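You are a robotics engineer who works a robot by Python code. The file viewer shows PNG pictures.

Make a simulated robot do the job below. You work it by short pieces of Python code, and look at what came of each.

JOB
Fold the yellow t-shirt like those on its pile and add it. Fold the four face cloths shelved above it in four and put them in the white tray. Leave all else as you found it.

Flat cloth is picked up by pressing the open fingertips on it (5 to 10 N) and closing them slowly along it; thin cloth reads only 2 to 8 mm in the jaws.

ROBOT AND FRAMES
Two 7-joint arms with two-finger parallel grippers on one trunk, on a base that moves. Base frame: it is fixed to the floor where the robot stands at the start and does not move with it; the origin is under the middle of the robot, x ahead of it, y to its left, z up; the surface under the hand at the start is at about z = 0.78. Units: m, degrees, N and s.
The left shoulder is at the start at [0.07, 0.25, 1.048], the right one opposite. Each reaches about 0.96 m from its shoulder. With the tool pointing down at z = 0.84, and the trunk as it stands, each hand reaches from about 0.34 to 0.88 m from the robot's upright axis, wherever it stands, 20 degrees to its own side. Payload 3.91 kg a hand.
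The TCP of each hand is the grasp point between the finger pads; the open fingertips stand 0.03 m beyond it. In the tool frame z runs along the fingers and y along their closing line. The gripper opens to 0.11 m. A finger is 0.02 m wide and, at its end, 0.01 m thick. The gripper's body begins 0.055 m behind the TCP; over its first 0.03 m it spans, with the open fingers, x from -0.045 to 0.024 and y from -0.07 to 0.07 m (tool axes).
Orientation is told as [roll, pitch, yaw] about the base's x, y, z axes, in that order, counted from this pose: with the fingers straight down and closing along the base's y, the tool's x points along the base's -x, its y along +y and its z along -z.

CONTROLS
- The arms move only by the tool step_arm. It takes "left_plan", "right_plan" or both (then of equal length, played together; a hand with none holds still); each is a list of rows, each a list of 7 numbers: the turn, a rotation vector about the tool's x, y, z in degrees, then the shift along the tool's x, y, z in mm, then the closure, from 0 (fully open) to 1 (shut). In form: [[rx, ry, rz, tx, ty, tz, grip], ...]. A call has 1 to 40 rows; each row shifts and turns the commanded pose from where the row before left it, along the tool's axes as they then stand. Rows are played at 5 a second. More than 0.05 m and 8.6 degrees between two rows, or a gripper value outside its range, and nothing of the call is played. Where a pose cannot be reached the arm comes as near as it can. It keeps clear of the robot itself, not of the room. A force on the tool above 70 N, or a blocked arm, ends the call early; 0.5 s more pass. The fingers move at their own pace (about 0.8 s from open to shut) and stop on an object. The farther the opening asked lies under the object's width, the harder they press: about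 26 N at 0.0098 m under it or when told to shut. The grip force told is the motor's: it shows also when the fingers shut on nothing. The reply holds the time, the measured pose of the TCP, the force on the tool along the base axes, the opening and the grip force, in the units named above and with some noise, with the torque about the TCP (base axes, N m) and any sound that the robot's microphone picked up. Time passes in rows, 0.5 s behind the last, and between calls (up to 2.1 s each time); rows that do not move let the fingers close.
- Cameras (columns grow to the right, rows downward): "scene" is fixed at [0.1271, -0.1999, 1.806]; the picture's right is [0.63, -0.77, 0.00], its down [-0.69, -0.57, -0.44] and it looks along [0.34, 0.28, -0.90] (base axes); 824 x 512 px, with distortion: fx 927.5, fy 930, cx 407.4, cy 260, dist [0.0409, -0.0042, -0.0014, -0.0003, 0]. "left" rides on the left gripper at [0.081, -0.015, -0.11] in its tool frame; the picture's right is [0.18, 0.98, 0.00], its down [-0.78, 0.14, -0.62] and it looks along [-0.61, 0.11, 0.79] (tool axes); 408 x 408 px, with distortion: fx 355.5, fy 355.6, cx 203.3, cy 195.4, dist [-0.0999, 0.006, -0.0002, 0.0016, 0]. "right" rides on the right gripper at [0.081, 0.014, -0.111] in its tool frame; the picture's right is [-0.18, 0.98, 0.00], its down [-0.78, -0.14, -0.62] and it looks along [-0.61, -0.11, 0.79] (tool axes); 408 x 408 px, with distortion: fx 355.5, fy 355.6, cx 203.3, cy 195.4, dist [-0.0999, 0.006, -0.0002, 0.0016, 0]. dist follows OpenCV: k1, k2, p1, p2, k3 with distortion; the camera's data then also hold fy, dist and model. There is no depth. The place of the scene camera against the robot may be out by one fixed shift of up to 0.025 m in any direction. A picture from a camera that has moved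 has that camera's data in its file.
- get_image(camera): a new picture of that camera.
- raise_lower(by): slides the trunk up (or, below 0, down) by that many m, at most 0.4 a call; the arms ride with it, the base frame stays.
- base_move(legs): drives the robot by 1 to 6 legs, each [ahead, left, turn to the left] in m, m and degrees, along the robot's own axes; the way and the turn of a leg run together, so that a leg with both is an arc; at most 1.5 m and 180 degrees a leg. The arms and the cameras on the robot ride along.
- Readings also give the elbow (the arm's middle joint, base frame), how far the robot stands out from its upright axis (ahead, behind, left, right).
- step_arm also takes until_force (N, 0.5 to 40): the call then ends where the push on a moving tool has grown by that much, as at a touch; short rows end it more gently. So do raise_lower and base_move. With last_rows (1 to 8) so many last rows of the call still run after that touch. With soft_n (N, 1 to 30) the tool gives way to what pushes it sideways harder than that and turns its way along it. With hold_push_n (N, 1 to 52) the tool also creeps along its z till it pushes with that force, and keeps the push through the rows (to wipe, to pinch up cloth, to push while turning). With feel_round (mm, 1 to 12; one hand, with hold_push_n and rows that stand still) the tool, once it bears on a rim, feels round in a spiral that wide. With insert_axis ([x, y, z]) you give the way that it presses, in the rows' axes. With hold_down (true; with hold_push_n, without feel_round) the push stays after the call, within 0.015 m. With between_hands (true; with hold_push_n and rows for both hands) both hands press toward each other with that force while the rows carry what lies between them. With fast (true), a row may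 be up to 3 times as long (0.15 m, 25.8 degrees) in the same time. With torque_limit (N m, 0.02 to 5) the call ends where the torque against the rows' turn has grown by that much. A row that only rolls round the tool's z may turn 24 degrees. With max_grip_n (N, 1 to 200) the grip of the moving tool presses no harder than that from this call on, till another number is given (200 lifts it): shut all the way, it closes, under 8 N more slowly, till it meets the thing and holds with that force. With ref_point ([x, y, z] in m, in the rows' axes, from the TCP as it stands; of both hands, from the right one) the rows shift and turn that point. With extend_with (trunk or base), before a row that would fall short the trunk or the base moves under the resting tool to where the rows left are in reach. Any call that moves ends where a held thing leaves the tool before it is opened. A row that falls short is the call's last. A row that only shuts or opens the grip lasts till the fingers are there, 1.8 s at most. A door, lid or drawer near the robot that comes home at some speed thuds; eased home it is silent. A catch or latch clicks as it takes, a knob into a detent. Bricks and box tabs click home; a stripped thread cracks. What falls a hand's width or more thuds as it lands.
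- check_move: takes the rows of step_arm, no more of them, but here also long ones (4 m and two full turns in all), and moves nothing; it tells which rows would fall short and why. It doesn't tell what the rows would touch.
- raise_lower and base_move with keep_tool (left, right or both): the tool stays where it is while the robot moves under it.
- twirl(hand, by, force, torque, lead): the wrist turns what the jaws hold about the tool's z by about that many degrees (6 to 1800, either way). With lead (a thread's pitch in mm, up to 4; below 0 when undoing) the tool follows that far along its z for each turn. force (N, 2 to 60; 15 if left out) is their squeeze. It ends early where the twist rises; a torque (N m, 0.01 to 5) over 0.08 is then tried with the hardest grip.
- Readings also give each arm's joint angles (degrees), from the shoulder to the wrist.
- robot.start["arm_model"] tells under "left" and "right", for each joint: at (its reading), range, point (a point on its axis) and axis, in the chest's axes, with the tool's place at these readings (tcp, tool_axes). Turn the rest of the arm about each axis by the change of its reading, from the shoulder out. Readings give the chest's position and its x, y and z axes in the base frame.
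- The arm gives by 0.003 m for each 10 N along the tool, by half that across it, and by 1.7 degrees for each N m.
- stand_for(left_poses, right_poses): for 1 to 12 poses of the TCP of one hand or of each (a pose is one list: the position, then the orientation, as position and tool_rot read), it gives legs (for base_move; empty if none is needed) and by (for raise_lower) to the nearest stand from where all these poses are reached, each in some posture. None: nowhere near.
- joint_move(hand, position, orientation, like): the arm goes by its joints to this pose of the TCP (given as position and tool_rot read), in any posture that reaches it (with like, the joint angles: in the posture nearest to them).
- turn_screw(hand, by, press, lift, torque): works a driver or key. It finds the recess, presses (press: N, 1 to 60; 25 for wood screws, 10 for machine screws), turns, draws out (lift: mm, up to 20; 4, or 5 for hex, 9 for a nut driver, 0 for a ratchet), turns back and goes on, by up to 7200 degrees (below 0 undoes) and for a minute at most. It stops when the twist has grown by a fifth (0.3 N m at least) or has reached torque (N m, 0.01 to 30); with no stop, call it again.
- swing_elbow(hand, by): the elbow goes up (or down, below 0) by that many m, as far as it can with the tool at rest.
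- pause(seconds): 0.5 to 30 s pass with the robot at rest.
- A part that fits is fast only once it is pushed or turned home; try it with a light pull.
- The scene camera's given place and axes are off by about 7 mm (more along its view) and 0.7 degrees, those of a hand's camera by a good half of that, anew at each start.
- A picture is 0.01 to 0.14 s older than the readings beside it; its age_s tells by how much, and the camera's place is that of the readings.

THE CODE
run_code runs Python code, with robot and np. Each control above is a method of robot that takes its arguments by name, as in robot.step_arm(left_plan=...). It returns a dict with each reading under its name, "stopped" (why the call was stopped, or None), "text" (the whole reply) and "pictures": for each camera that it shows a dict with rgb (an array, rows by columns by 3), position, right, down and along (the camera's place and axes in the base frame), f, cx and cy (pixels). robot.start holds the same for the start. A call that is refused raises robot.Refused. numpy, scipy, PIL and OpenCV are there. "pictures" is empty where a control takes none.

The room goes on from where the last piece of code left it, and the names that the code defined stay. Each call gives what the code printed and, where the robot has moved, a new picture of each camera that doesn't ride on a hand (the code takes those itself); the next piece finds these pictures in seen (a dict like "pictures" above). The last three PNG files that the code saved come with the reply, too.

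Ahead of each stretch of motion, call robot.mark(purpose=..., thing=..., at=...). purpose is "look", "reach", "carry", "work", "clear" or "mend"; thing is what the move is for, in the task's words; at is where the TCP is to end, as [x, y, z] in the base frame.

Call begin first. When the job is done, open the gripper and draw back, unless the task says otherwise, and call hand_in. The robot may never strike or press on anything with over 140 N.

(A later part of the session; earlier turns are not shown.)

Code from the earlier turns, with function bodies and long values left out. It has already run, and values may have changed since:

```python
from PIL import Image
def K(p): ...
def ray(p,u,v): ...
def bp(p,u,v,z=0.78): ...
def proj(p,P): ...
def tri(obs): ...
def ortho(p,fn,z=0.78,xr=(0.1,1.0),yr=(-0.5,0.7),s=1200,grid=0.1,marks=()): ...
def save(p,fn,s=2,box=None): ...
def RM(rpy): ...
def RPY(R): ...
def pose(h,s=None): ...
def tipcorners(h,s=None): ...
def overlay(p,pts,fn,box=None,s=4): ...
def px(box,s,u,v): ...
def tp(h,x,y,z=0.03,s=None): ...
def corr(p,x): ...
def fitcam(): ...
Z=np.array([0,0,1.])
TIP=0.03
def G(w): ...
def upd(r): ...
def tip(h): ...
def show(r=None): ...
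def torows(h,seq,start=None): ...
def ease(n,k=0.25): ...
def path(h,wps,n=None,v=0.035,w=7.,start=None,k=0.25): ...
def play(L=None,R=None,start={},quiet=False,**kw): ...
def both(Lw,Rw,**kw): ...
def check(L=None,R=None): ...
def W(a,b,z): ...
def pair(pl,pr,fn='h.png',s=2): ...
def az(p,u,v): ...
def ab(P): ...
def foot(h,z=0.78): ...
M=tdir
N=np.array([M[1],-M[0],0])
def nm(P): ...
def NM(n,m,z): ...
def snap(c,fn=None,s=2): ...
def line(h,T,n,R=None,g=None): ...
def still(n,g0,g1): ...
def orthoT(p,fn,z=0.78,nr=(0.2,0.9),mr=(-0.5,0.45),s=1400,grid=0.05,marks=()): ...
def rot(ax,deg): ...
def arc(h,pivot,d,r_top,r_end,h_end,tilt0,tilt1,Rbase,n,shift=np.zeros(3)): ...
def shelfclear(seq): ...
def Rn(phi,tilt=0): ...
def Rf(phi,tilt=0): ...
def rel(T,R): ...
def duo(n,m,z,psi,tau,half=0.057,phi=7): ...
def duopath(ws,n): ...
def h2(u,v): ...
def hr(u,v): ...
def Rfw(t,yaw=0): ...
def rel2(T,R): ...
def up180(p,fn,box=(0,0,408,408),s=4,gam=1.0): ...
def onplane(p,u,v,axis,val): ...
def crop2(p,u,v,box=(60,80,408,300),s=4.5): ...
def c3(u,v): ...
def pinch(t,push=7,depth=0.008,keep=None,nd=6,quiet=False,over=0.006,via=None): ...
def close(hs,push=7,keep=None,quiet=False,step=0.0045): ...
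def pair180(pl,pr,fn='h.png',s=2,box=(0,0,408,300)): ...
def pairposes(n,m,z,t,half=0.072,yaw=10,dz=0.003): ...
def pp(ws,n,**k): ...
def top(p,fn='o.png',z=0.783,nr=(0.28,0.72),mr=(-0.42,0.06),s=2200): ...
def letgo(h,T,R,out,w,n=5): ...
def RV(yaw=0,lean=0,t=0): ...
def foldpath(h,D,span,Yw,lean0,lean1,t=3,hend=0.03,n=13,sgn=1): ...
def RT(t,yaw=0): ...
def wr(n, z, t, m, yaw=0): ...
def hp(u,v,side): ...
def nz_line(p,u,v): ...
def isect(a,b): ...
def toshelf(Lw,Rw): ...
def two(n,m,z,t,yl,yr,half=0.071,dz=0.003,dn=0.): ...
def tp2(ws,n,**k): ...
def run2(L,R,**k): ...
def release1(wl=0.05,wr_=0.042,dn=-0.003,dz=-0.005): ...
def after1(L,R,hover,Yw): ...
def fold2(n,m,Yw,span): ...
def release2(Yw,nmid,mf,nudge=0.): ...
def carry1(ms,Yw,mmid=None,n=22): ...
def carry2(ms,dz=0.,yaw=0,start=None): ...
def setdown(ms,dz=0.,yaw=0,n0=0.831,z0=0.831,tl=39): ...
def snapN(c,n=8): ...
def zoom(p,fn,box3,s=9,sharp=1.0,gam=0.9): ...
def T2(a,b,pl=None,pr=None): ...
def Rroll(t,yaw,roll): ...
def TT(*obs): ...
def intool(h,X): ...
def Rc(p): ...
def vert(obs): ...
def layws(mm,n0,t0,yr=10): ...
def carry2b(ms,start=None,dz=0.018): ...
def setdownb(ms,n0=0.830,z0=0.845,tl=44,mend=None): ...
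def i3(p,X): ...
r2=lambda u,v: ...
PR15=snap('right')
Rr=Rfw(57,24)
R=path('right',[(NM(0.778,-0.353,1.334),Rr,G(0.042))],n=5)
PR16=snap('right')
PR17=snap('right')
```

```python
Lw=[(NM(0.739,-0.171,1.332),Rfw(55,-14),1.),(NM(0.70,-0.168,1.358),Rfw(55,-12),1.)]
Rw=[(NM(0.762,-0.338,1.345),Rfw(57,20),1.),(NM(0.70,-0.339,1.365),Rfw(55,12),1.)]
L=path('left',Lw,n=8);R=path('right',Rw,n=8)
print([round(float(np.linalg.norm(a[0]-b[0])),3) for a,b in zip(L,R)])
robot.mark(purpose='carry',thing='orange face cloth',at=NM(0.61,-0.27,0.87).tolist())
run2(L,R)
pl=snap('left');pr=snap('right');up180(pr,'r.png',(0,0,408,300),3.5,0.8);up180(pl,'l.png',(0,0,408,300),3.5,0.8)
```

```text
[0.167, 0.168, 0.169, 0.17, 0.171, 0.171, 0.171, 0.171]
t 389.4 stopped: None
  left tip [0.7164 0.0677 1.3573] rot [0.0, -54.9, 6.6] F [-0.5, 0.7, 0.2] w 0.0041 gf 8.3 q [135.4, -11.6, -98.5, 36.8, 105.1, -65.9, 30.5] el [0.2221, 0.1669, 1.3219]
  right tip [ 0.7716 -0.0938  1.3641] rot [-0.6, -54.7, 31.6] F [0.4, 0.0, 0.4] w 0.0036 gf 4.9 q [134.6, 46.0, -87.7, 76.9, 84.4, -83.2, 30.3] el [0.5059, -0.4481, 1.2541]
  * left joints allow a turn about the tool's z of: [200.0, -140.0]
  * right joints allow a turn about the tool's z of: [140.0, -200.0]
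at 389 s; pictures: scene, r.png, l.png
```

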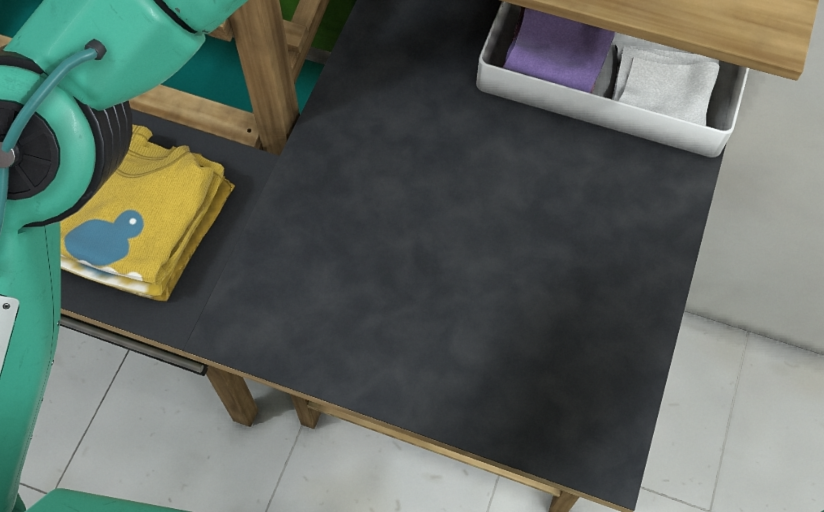

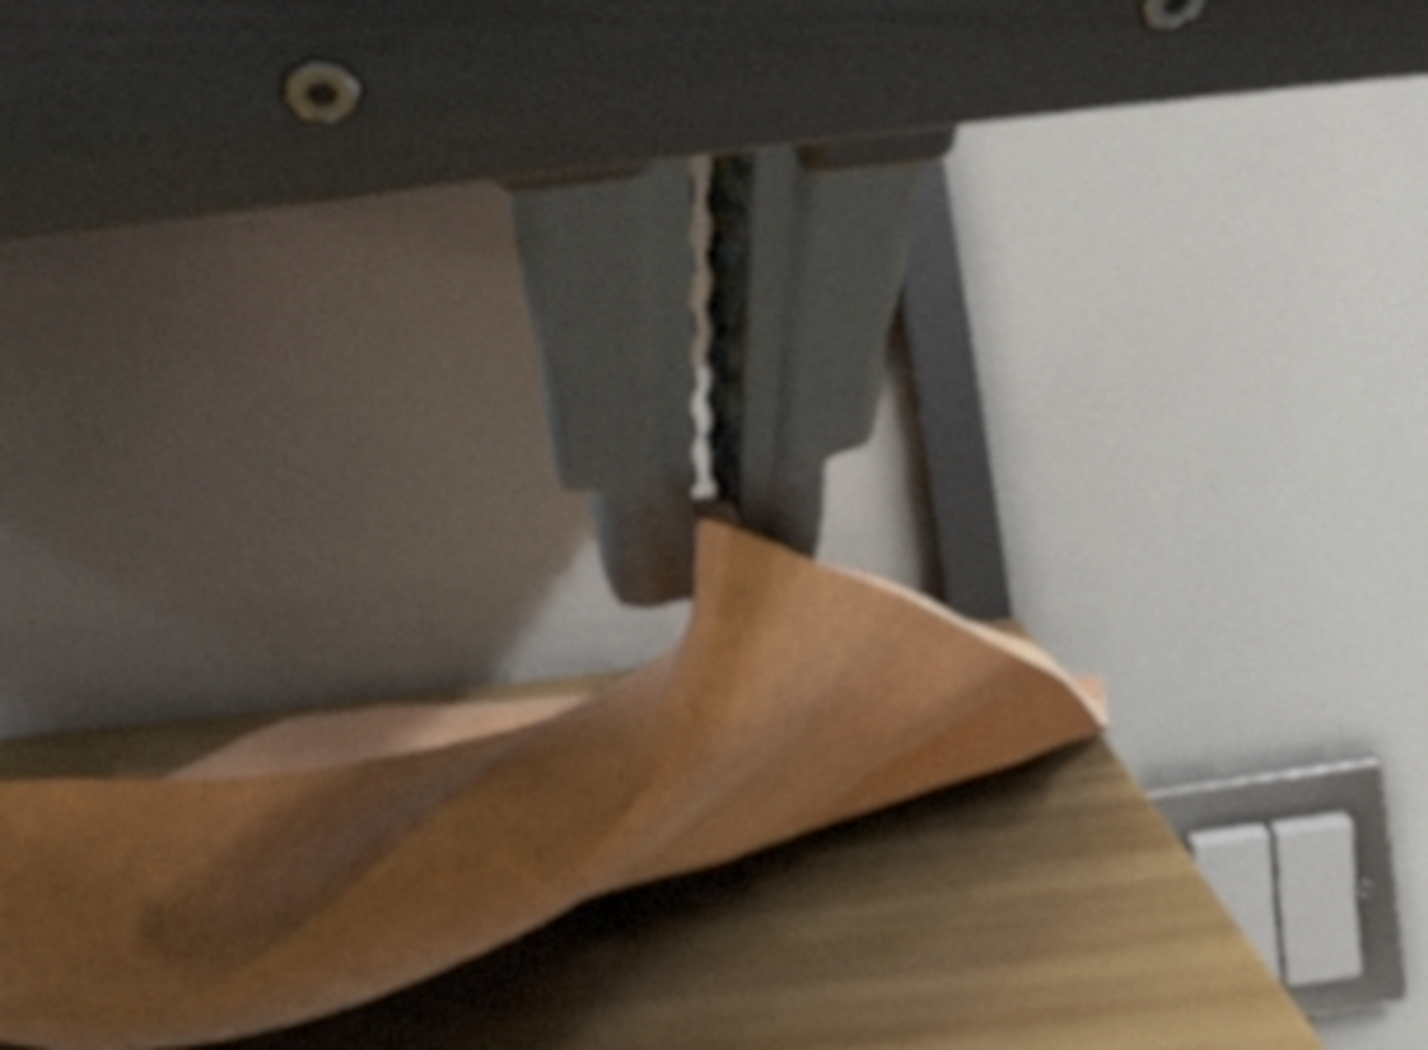

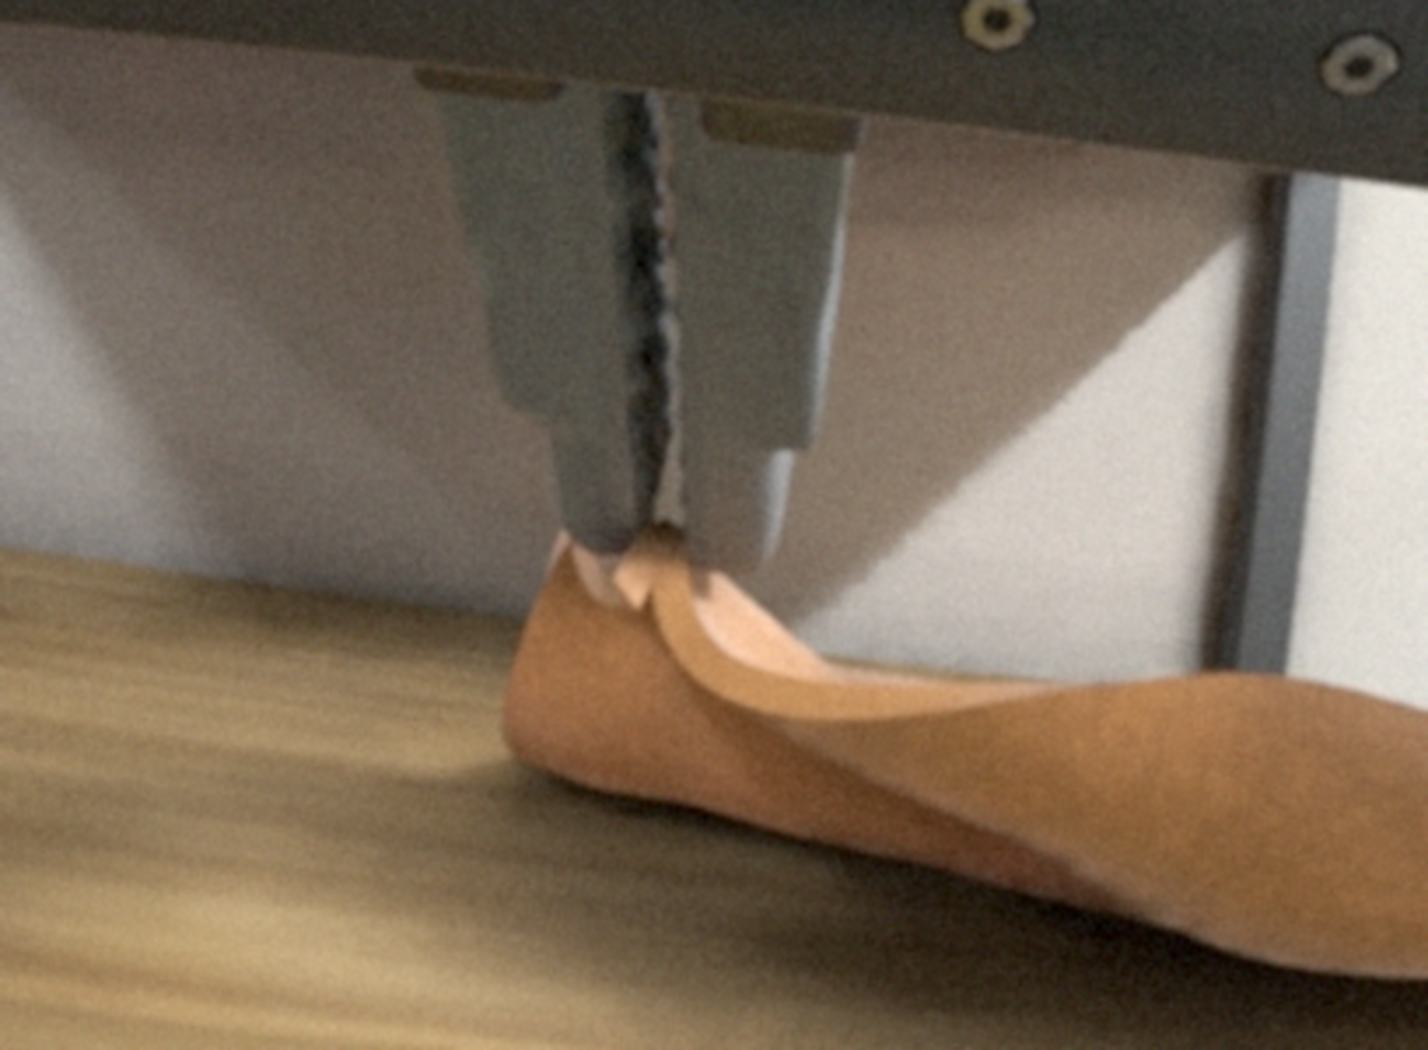

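```python
ws=[(0.635,-0.248,1.38,53,-11,11),(0.565,-0.235,1.40,49,-10,10),(0.49,-0.215,1.40,43,-10,10),(0.44,-0.195,1.30,35,-10,10),(0.415,-0.18,1.15,29,-10,10),(0.412,-0.18,1.055,26,-10,10)]
L,R=tp2(ws,30,half=0.085,dz=0.0)
print([round(float(np.linalg.norm(a[0]-b[0])),3) for a,b in zip(L,R)][::3])
run2(L,R)
ps=snap('scene');pl=snap('left');pr=snap('right');pair180(pl,pr,'h.png')
Image.fromarray(ps['rgb']).crop((300,130,700,450)).resize((1200,960),Image.LANCZOS).save('s.png')
```

```text
[0.171, 0.17, 0.17, 0.17, 0.17, 0.17, 0.17, 0.17, 0.17, 0.17]
t 396.3 stopped: None
  left tip [0.4212 0.0399 1.0541] rot [0.0, -26.2, 9.2] F [-0.2, 0.5, 0.0] w 0.0041 gf 8.2 q [140.6, 14.7, -104.8, 115.3, 109.3, -63.8, 75.3] el [0.1099, 0.3131, 1.3479]
  right tip [ 0.4757 -0.1169  1.0537] rot [-0.1, -26.2, 28.7] F [0.2, 0.4, 0.3] w 0.0036 gf 4.3 q [130.8, 57.7, -91.6, 136.6, 102.8, -92.6, 80.5] el [0.5048, -0.5108, 1.199]
  * left joints allow a turn about the tool's z of: [250.0, -120.0]
  * right joints allow a turn about the tool's z of: [90.0, -250.0]
at 396 s; pictures: scene, h.png, s.png
```

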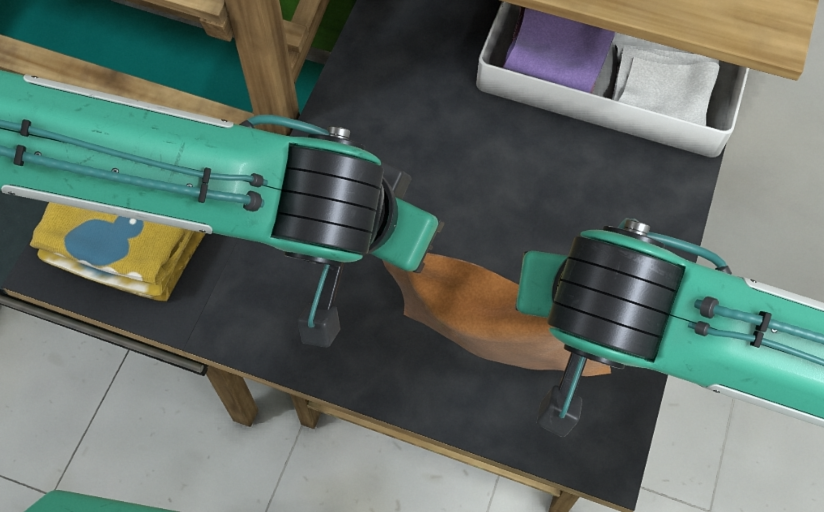

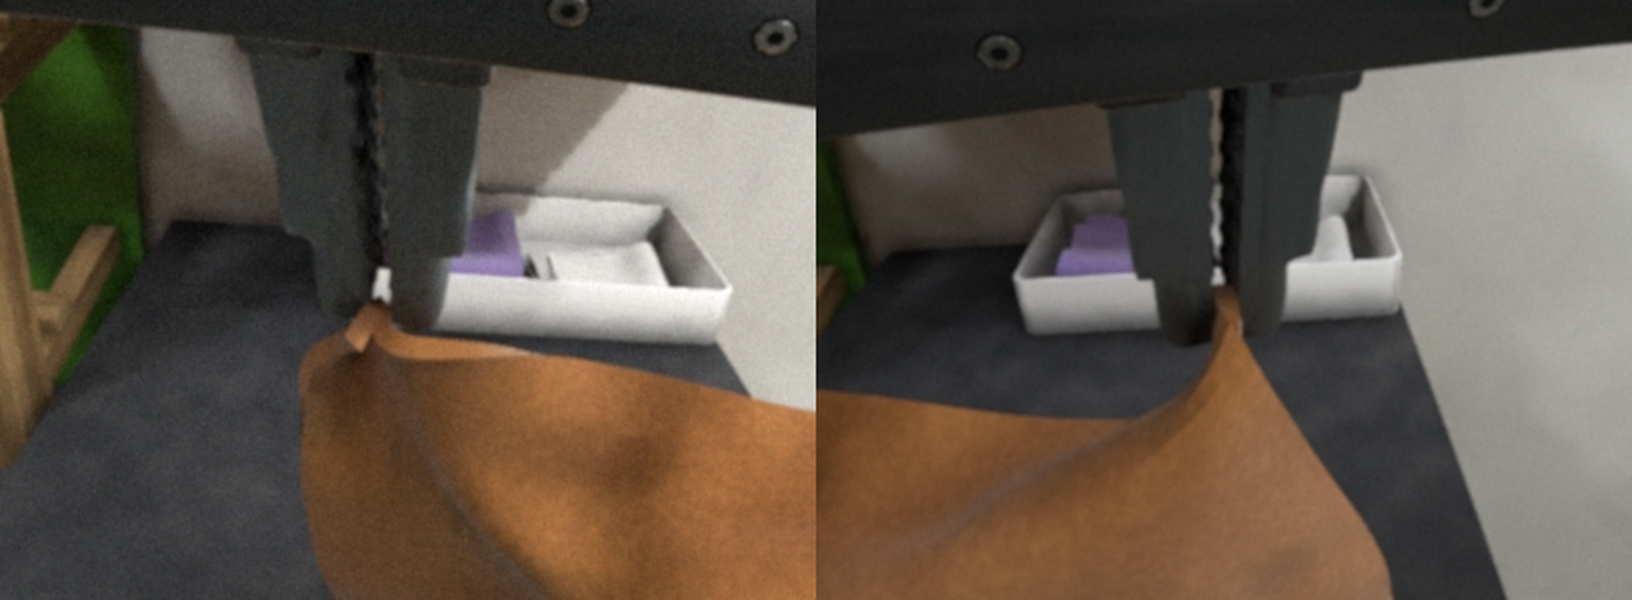

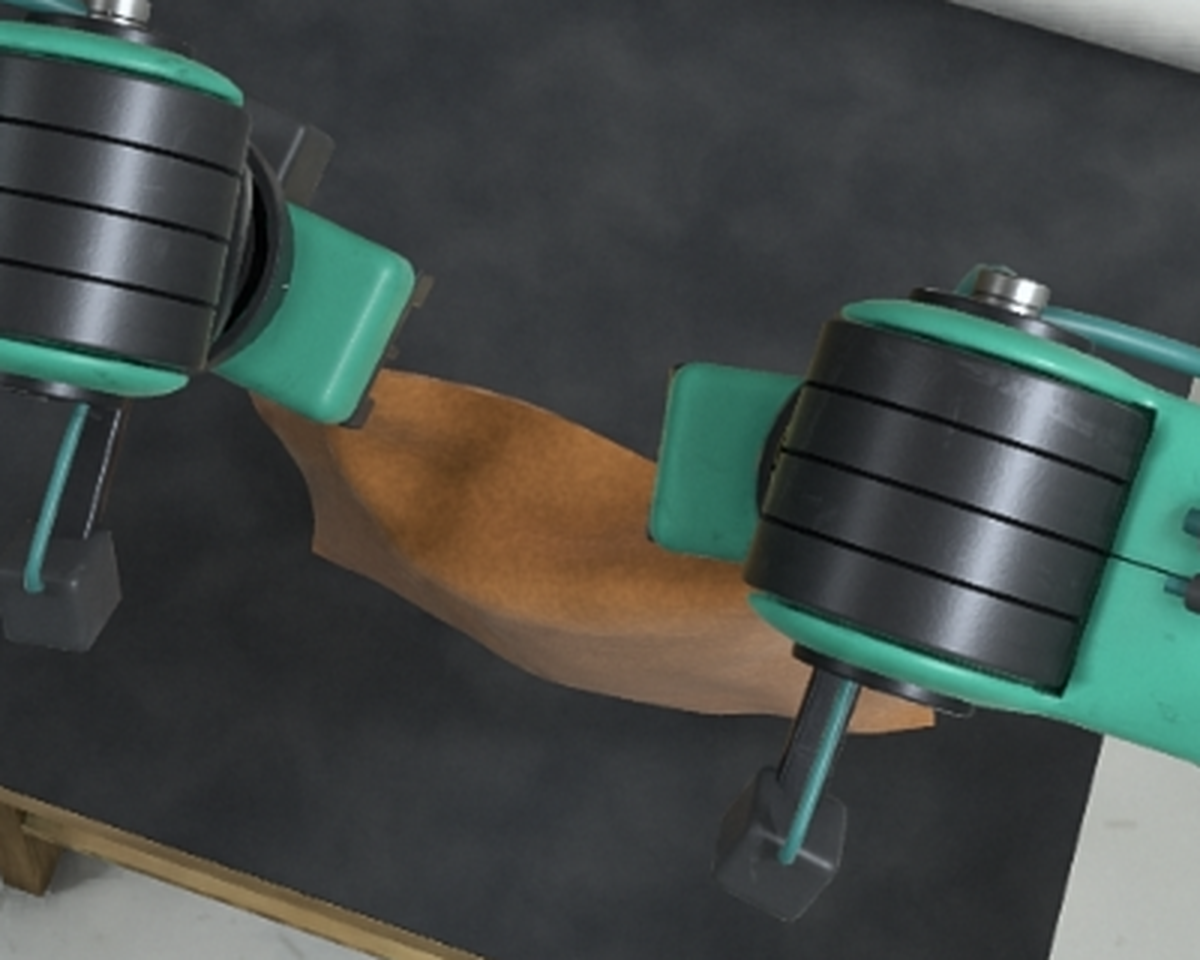

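```python
ws=[(0.414,-0.18,1.005,26,-10,10),(0.475,-0.18,0.955,28,-10,10),(0.55,-0.18,0.89,30,-10,10),(0.63,-0.18,0.848,30,-10,10)]
L,R=tp2(ws,15,half=0.091)
run2(L,R)
ps=snap('scene');top(ps);pl=snap('left');pr=snap('right');pair180(pl,pr,'h.png')
```

```text
t 402.1 stopped: None
  left tip [0.6254 0.1184 0.8505] rot [0.0, -29.9, 8.7] F [-0.6, 0.4, 0.7] w 0.0041 gf 7.9 q [115.3, 2.9, -123.2, 89.0, 87.6, -45.9, 68.5] el [0.2491, 0.3031, 1.209]
  right tip [ 0.6835 -0.052   0.8446] rot [0.2, -30.0, 28.9] F [0.4, 0.0, 0.3] w 0.0036 gf 4.6 q [104.0, 55.3, -108.9, 115.1, 65.9, -66.4, 68.1] el [0.5549, -0.4709, 1.1011]
  * left joints allow a turn about the tool's z of: [240.0, -100.0]
  * right joints allow a turn about the tool's z of: [110.0, -250.0]
at 402 s; pictures: scene, o.png, h.png
```

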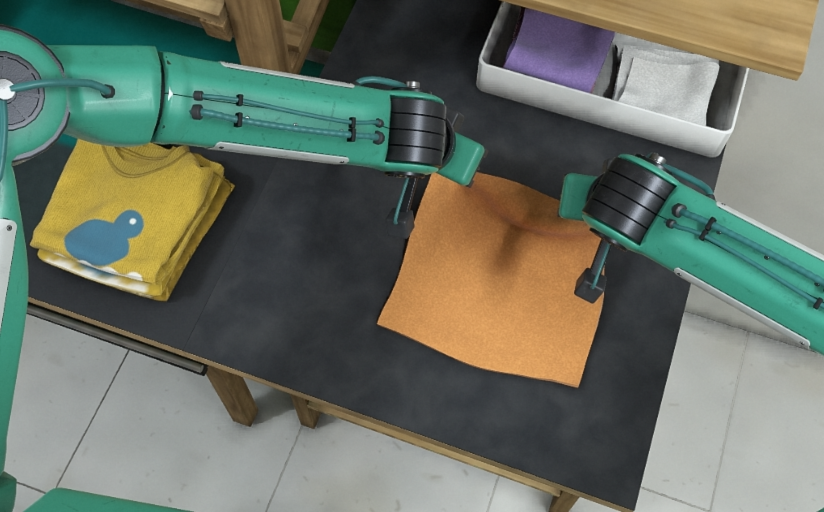

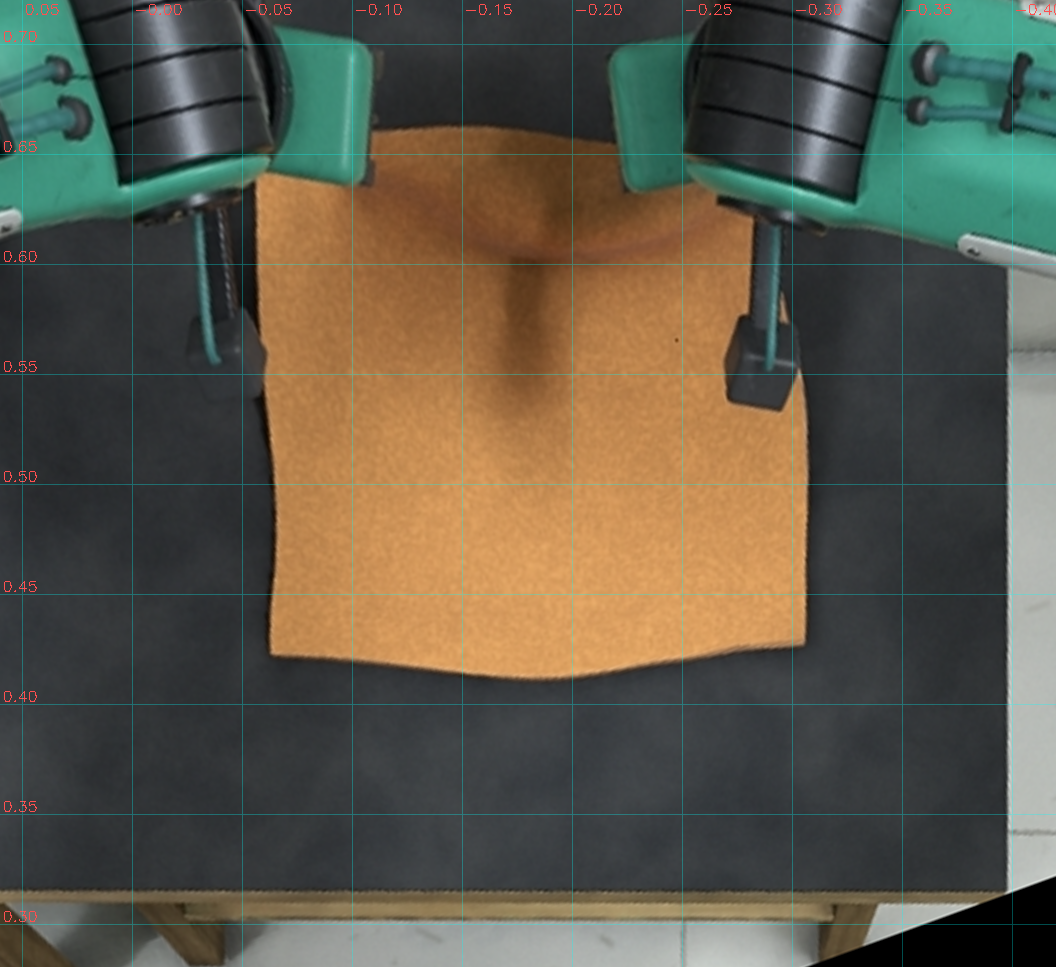

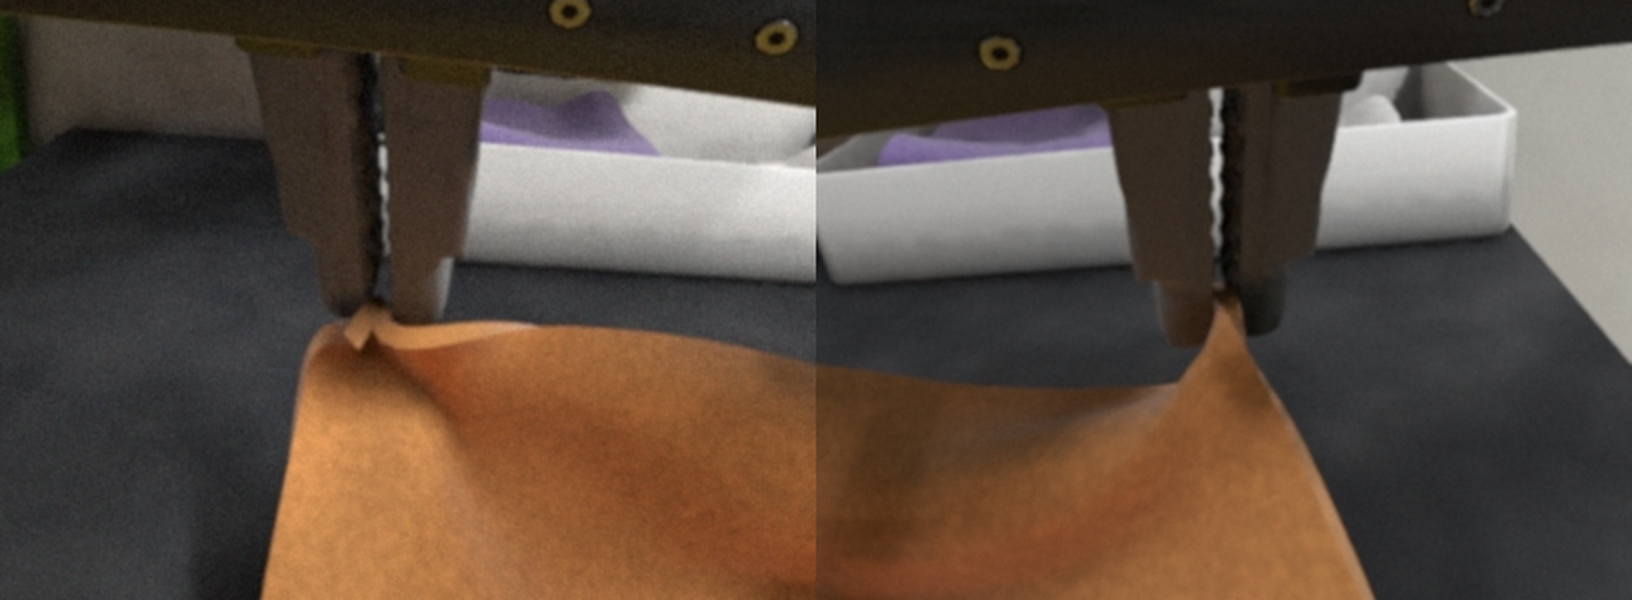

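```python
Lw=[(NM(0.575,-0.094,0.886),Rfw(30,-9),1.),(NM(0.505,-0.101,0.862),Rfw(26,-6),1.),(NM(0.443,-0.107,0.803),Rfw(22,-4),1.)]
Rw=[(NM(0.59,-0.279,0.882),Rfw(31,14),1.),(NM(0.533,-0.286,0.858),Rfw(32,20),1.),(NM(0.482,-0.290,0.812),Rfw(32,25),1.)]
L=path('left',Lw,n=13);R=path('right',Rw,n=13)
print([round(float(np.linalg.norm(a[0]-b[0])),3) for a,b in zip(L,R)],shelfclear(L),shelfclear(R))
robot.mark(purpose='work',thing='orange face cloth: first fold',at=(R[-1][0]-R[-1][1][:,2]*TIP).tolist())
run2(L,R)
ps=snap('scene');top(ps,z=0.787);pl=snap('left');pr=snap('right');pair180(pl,pr,'h.png')
```

```text
[0.181, 0.182, 0.183, 0.185, 0.186, 0.187, 0.187, 0.187, 0.187, 0.187, 0.187, 0.187, 0.187] 0.067 0.068
t 405.3 stopped: None
  left tip [0.4538 0.0415 0.8032] rot [-0.2, -22.1, 14.9] F [0.2, 0.5, 0.7] w 0.0039 gf 8.0 q [120.2, 0.6, -123.3, 115.2, 80.4, -50.9, 101.4] el [0.2441, 0.2811, 1.2402]
  right tip [ 0.5498 -0.1185  0.8119] rot [0.3, -32.0, 43.3] F [0.2, 0.3, 0.6] w 0.0036 gf 4.7 q [101.1, 70.5, -112.4, 140.1, 53.5, -63.6, 66.2] el [0.506, -0.5612, 1.07]
  * left joints allow a turn about the tool's z of: [270.0, -70.0]
  * right joints allow a turn about the tool's z of: [110.0, -250.0]
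at 405 s; pictures: scene, o.png, h.png
```

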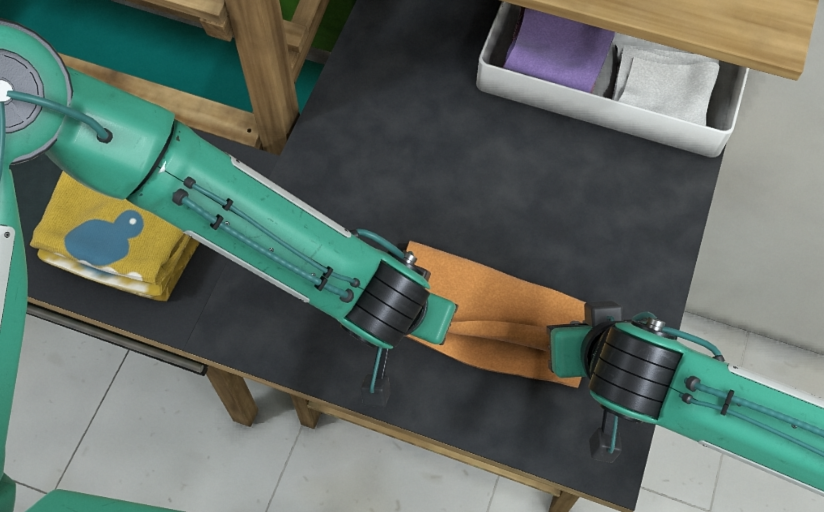

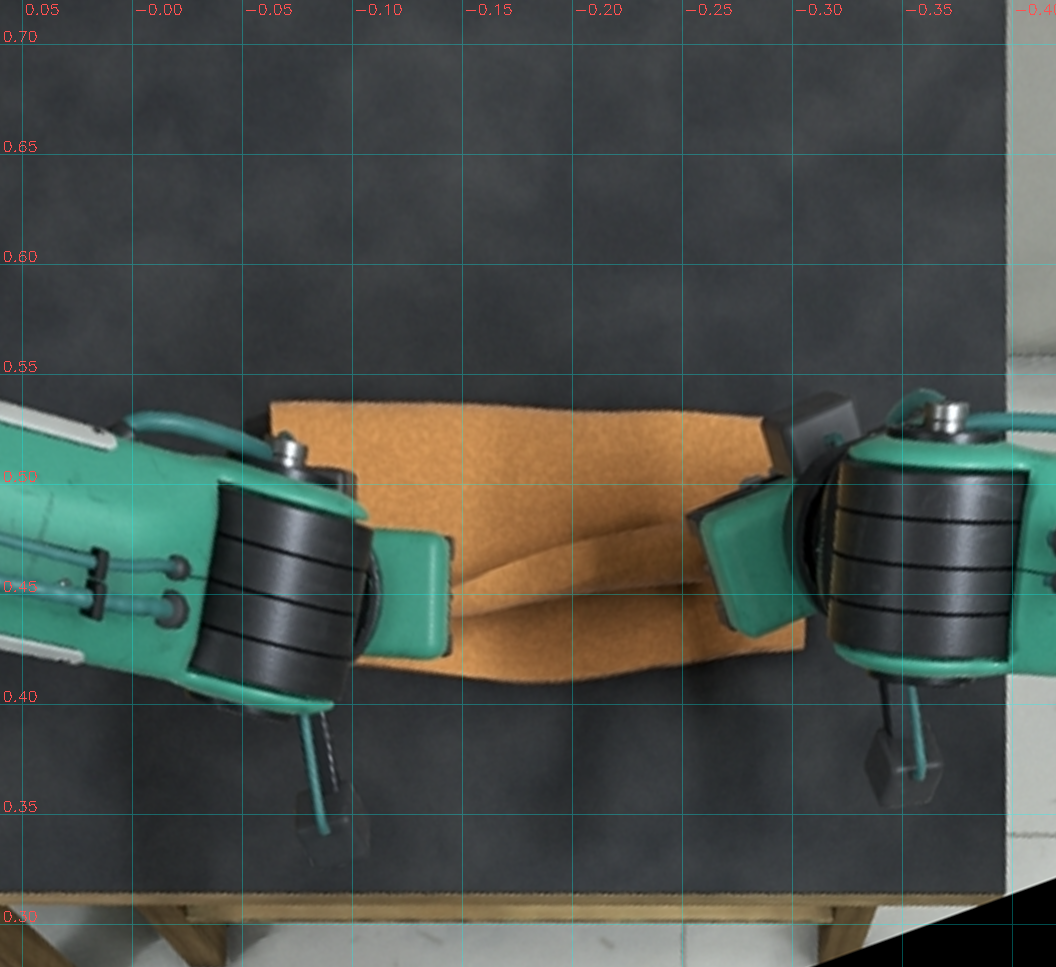

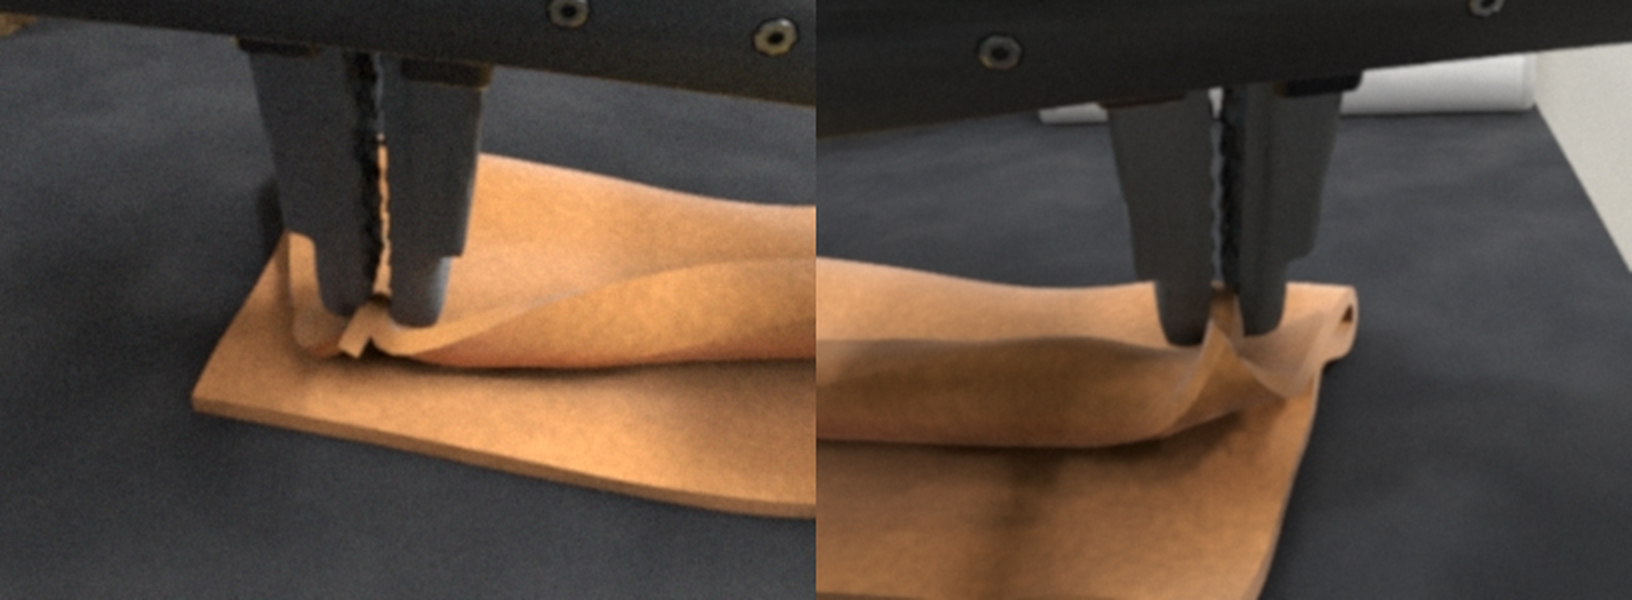

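```python
T,Rr=tip('right');y=Rr[:,1]
R=[(T+0.003*y,Rr,G(0.012)),(T+0.007*y,Rr,G(0.02)),(T+0.011*y,Rr,G(0.028)),(T+0.012*y,Rr,G(0.03))]
robot.mark(purpose='clear',thing='orange face cloth: right corner',at=(R[-1][0]-Rr[:,2]*TIP).tolist())
play(R=R)
ps=snap('scene');top(ps,z=0.787);pl=snap('left');pr=snap('right');pair180(pl,pr,'h.png')
```

```text
t 406.7 stopped: None
  left tip [0.453  0.042  0.8031] rot [-0.2, -22.1, 14.9] F [-0.1, 0.4, 0.8] w 0.0039 gf 7.7 q [120.3, 0.7, -123.3, 115.4, 80.3, -50.9, 101.5] el [0.2441, 0.2811, 1.2411]
  right tip [ 0.5412 -0.1098  0.8124] rot [0.1, -31.8, 43.7] F [0.4, 0.0, 0.2] w 0.0308 gf 0.1 q [100.6, 68.5, -111.8, 140.7, 53.1, -64.9, 68.4] el [0.5141, -0.55, 1.0709]
  * right joints allow a turn about the tool's z of: [110.0, -250.0]
at 407 s; pictures: scene, o.png, h.png
```

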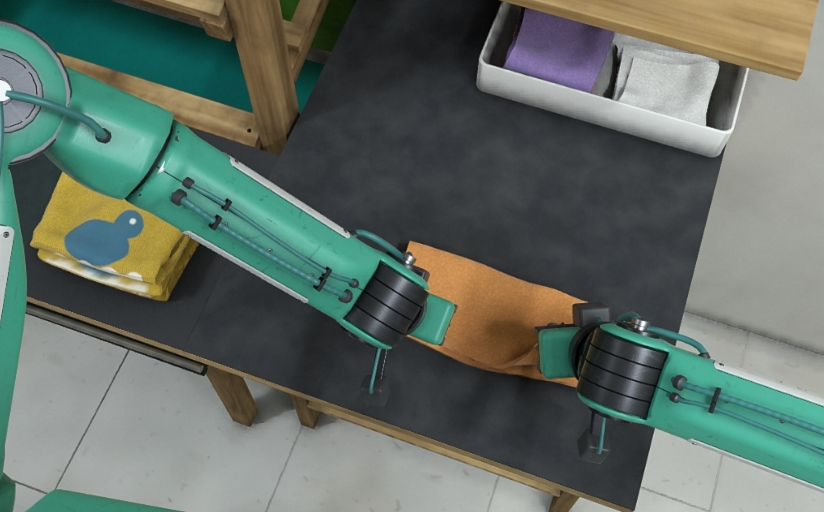

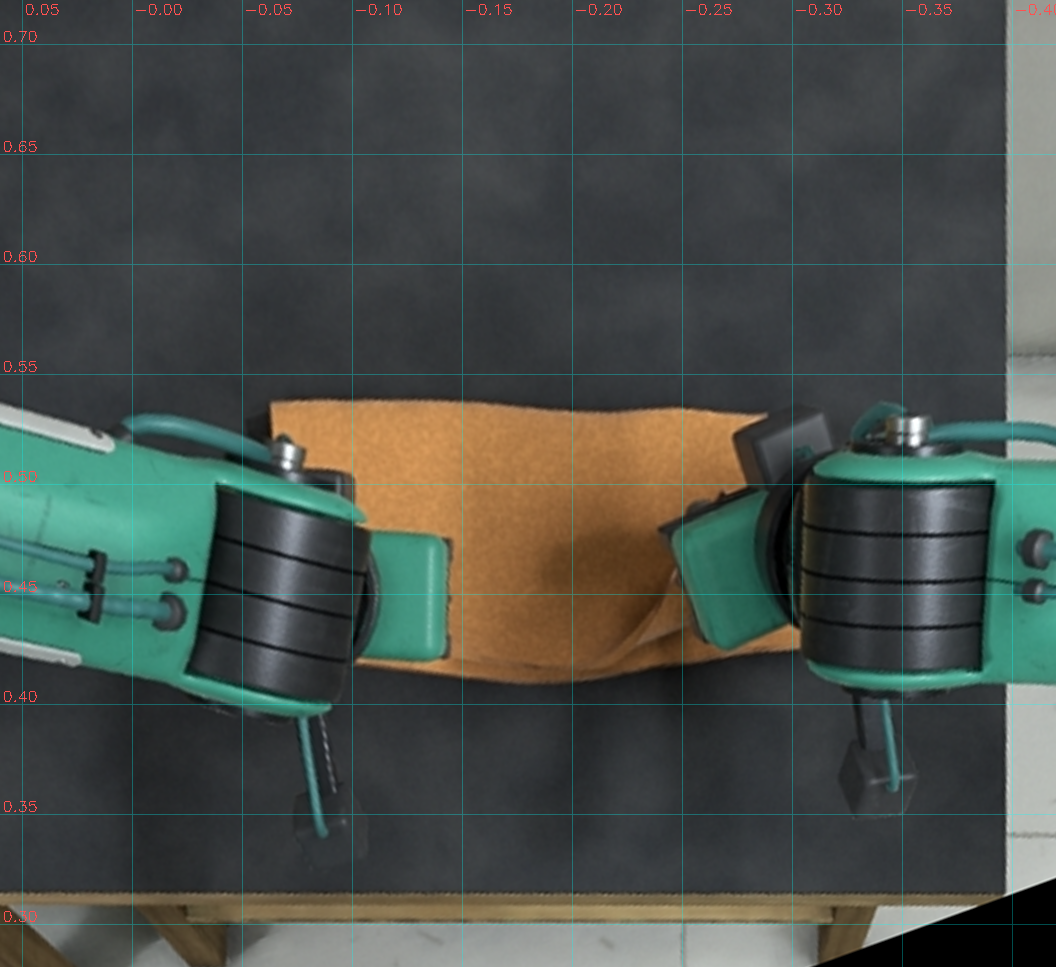

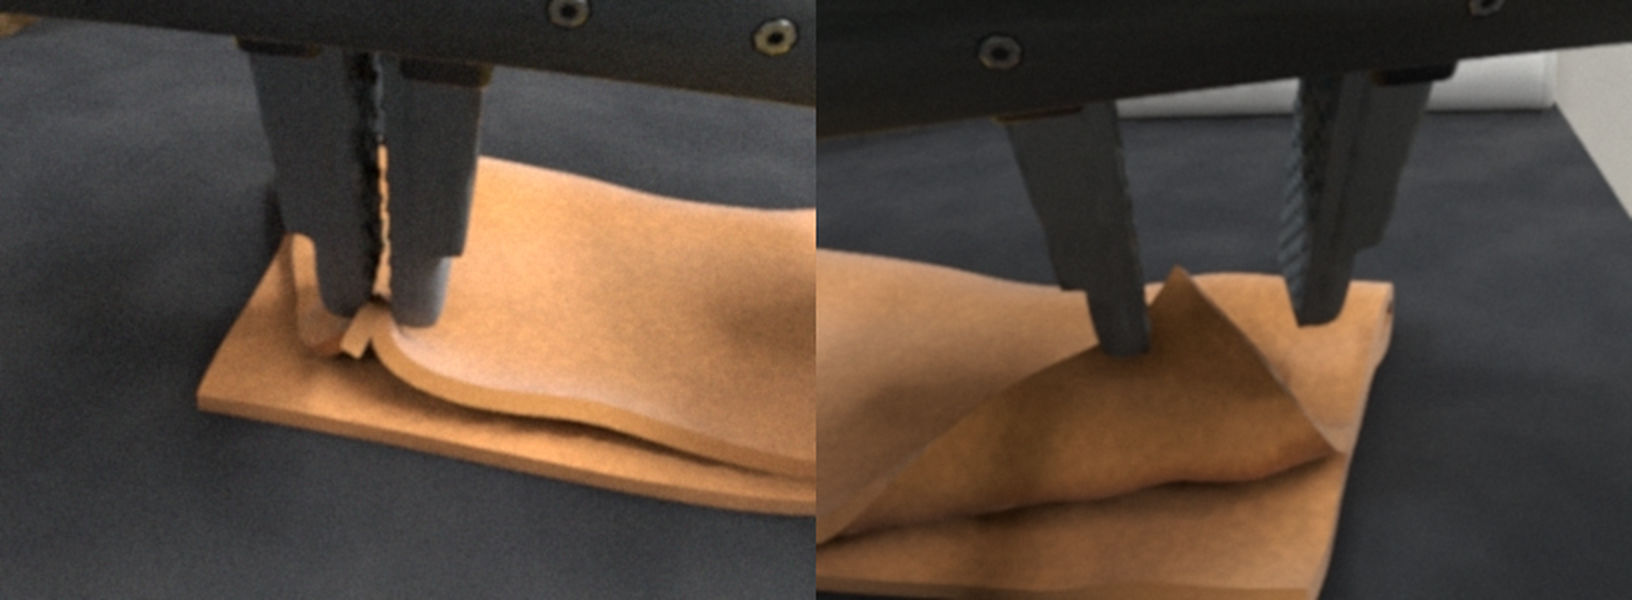

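```python
TL,Rl=tip('left');TL=TL-0.007*N-0.004*Z
L=[(TL,Rl,1.)]+letgo('left',TL,Rl,Rl[:,1],0.046)
T,Rr=tip('right')
R=path('right',[(T+0.022*Z-0.006*N-0.003*M,Rfw(26,22),G(0.032)),(T+0.04*Z-0.004*N-0.008*M,Rfw(18,15),G(0.038))],n=6)
Yw=0;D=rot(Z,Yw)@M;hover=NM(0.478,-0.288,0.835)
L2=path('left',[(L[-1][0]+0.04*Z-0.006*N+0.01*M,None,None),(NM(0.40,0.05,0.95),Rfw(18,4),G(0.07)),(NM(0.345,0.25,1.0),Rfw(12,15),0.)],n=15,start=L[-1])
R2=path('right',[(hover,RV(Yw,-8,5),G(0.042))],n=7,start=R[-1]);R2+=[R2[-1]]*8
c=robot.check_move(left_plan=torows('left',L+L2),right_plan=torows('right',R+R2))['text'];print(c)
if 'every row' in c:
    robot.mark(purpose='clear',thing='orange face cloth: first fold',at=(L[-1][0]+[0,0,0.06]).tolist())
    play(L,R,quiet=True)
    robot.mark(purpose='reach',thing='orange face cloth: right end',at=(hover-[0,0,0.022]).tolist())
    play(L2,R2)
ps=snap('scene');top(ps,z=0.787);pr=snap('right');overlay(pr,foot('right',0.787),'r.png',None,2)
```

```text
every row is in reach
t 412.5 stopped: None
  left tip [0.2455 0.3472 0.9996] rot [-0.2, -12.3, 34.1] F [-0.1, 0.3, 0.6] w 0.1081 gf 0.2 q [144.5, 62.4, -122.6, 127.4, 107.7, -84.2, 62.1] el [-0.133, 0.476, 1.2049]
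  right tip [ 0.5455 -0.1179  0.8343] rot [7.9, -4.9, 17.8] F [0.3, 0.0, 0.4] w 0.0427 gf 0.0 q [105.8, 63.5, -107.5, 126.7, 90.8, -74.3, 74.7] el [0.529, -0.522, 1.0961]
  * left joints allow a turn about the tool's z of: [230.0, -110.0]
  * right joints allow a turn about the tool's z of: [90.0, -240.0]
at 412 s; pictures: scene, o.png, r.png
```

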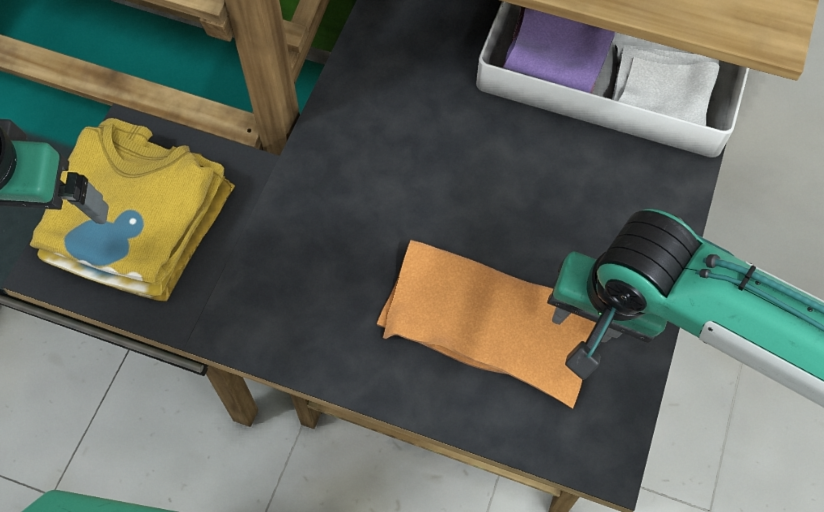

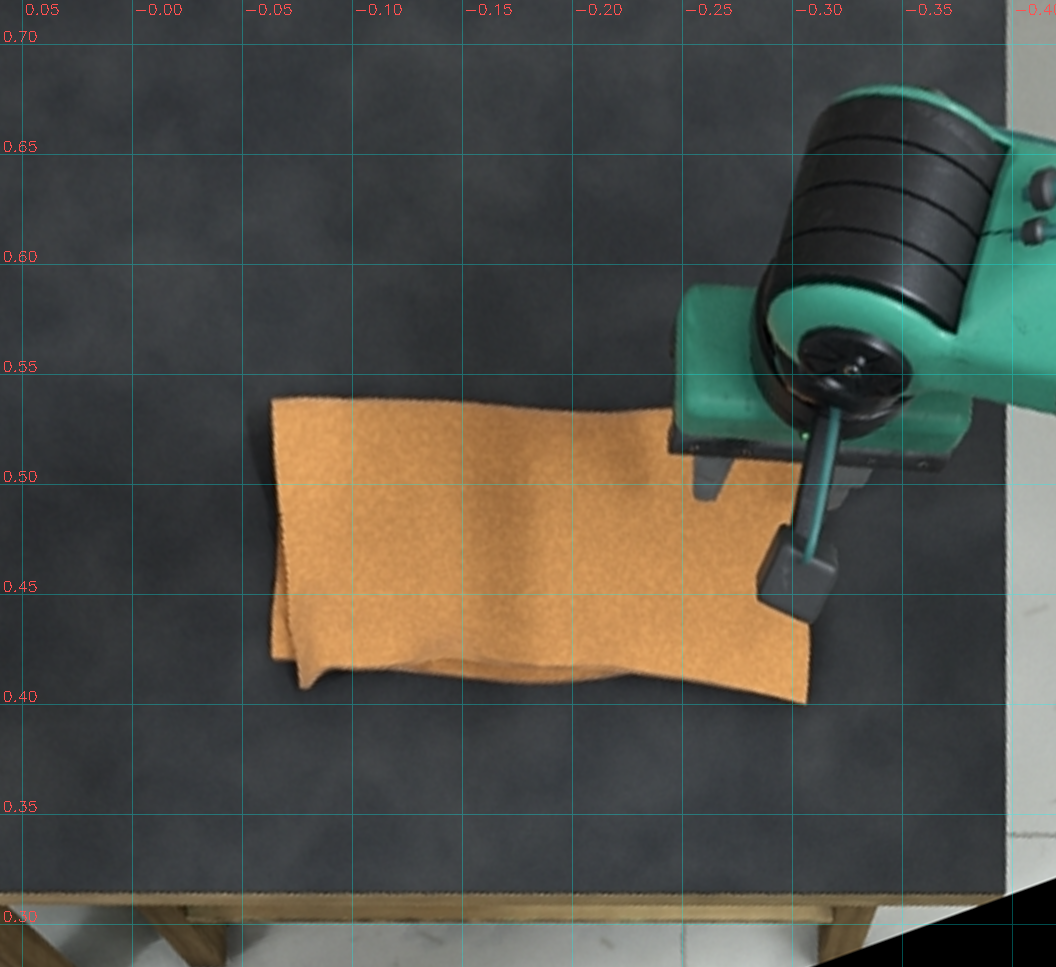

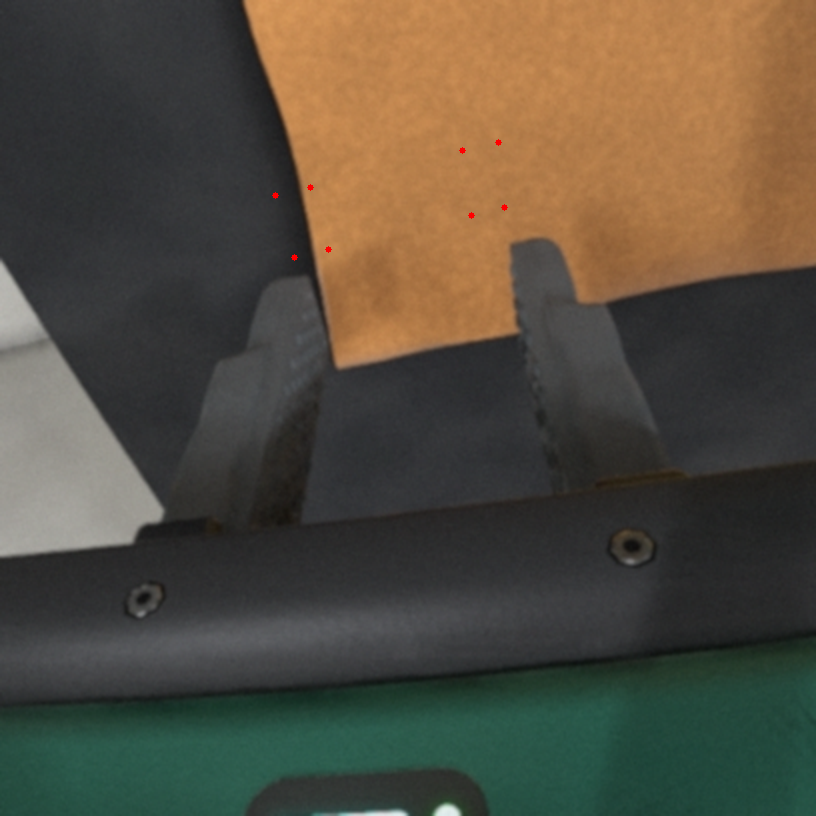

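```python
Yw=-2;D=rot(Z,Yw)@M
ok=fold2(0.473,-0.291,Yw,0.177);print(ok)
ps=snap('scene');top(ps,z=0.79);pr=snap('right','r.png');print(nm(tip('right')[0]))
```

```text
touch {'right': [0.473, -0.292, 0.782]} stopped in row 8 (right hand): t
held 0.0105 24.5 [ 0.473 -0.277  0.782]
every row is in reach 0.084
t 422.2 stopped: None
  left tip [0.2451 0.3484 0.9996] rot [-0.3, -12.3, 34.1] F [-0.4, 0.4, 0.6] w 0.1081 gf 0.1 q [144.6, 62.3, -122.5, 127.5, 107.8, -84.2, 62.2] el [-0.133, 0.476, 1.2049]
  right tip [0.4863 0.0613 0.8108] rot [-39.7, -2.5, 18.7] F [0.4, 0.1, -0.3] w 0.0095 gf 22.0 q [105.0, 4.3, -118.0, 91.6, 104.8, -103.3, 92.8] el [0.5299, -0.1299, 1.1418]
  * right joints allow a turn about the tool's z of: [90.0, -260.0]
True
[ 0.48  -0.099  0.811]
at 422 s; pictures: scene, o.png, r.png
```

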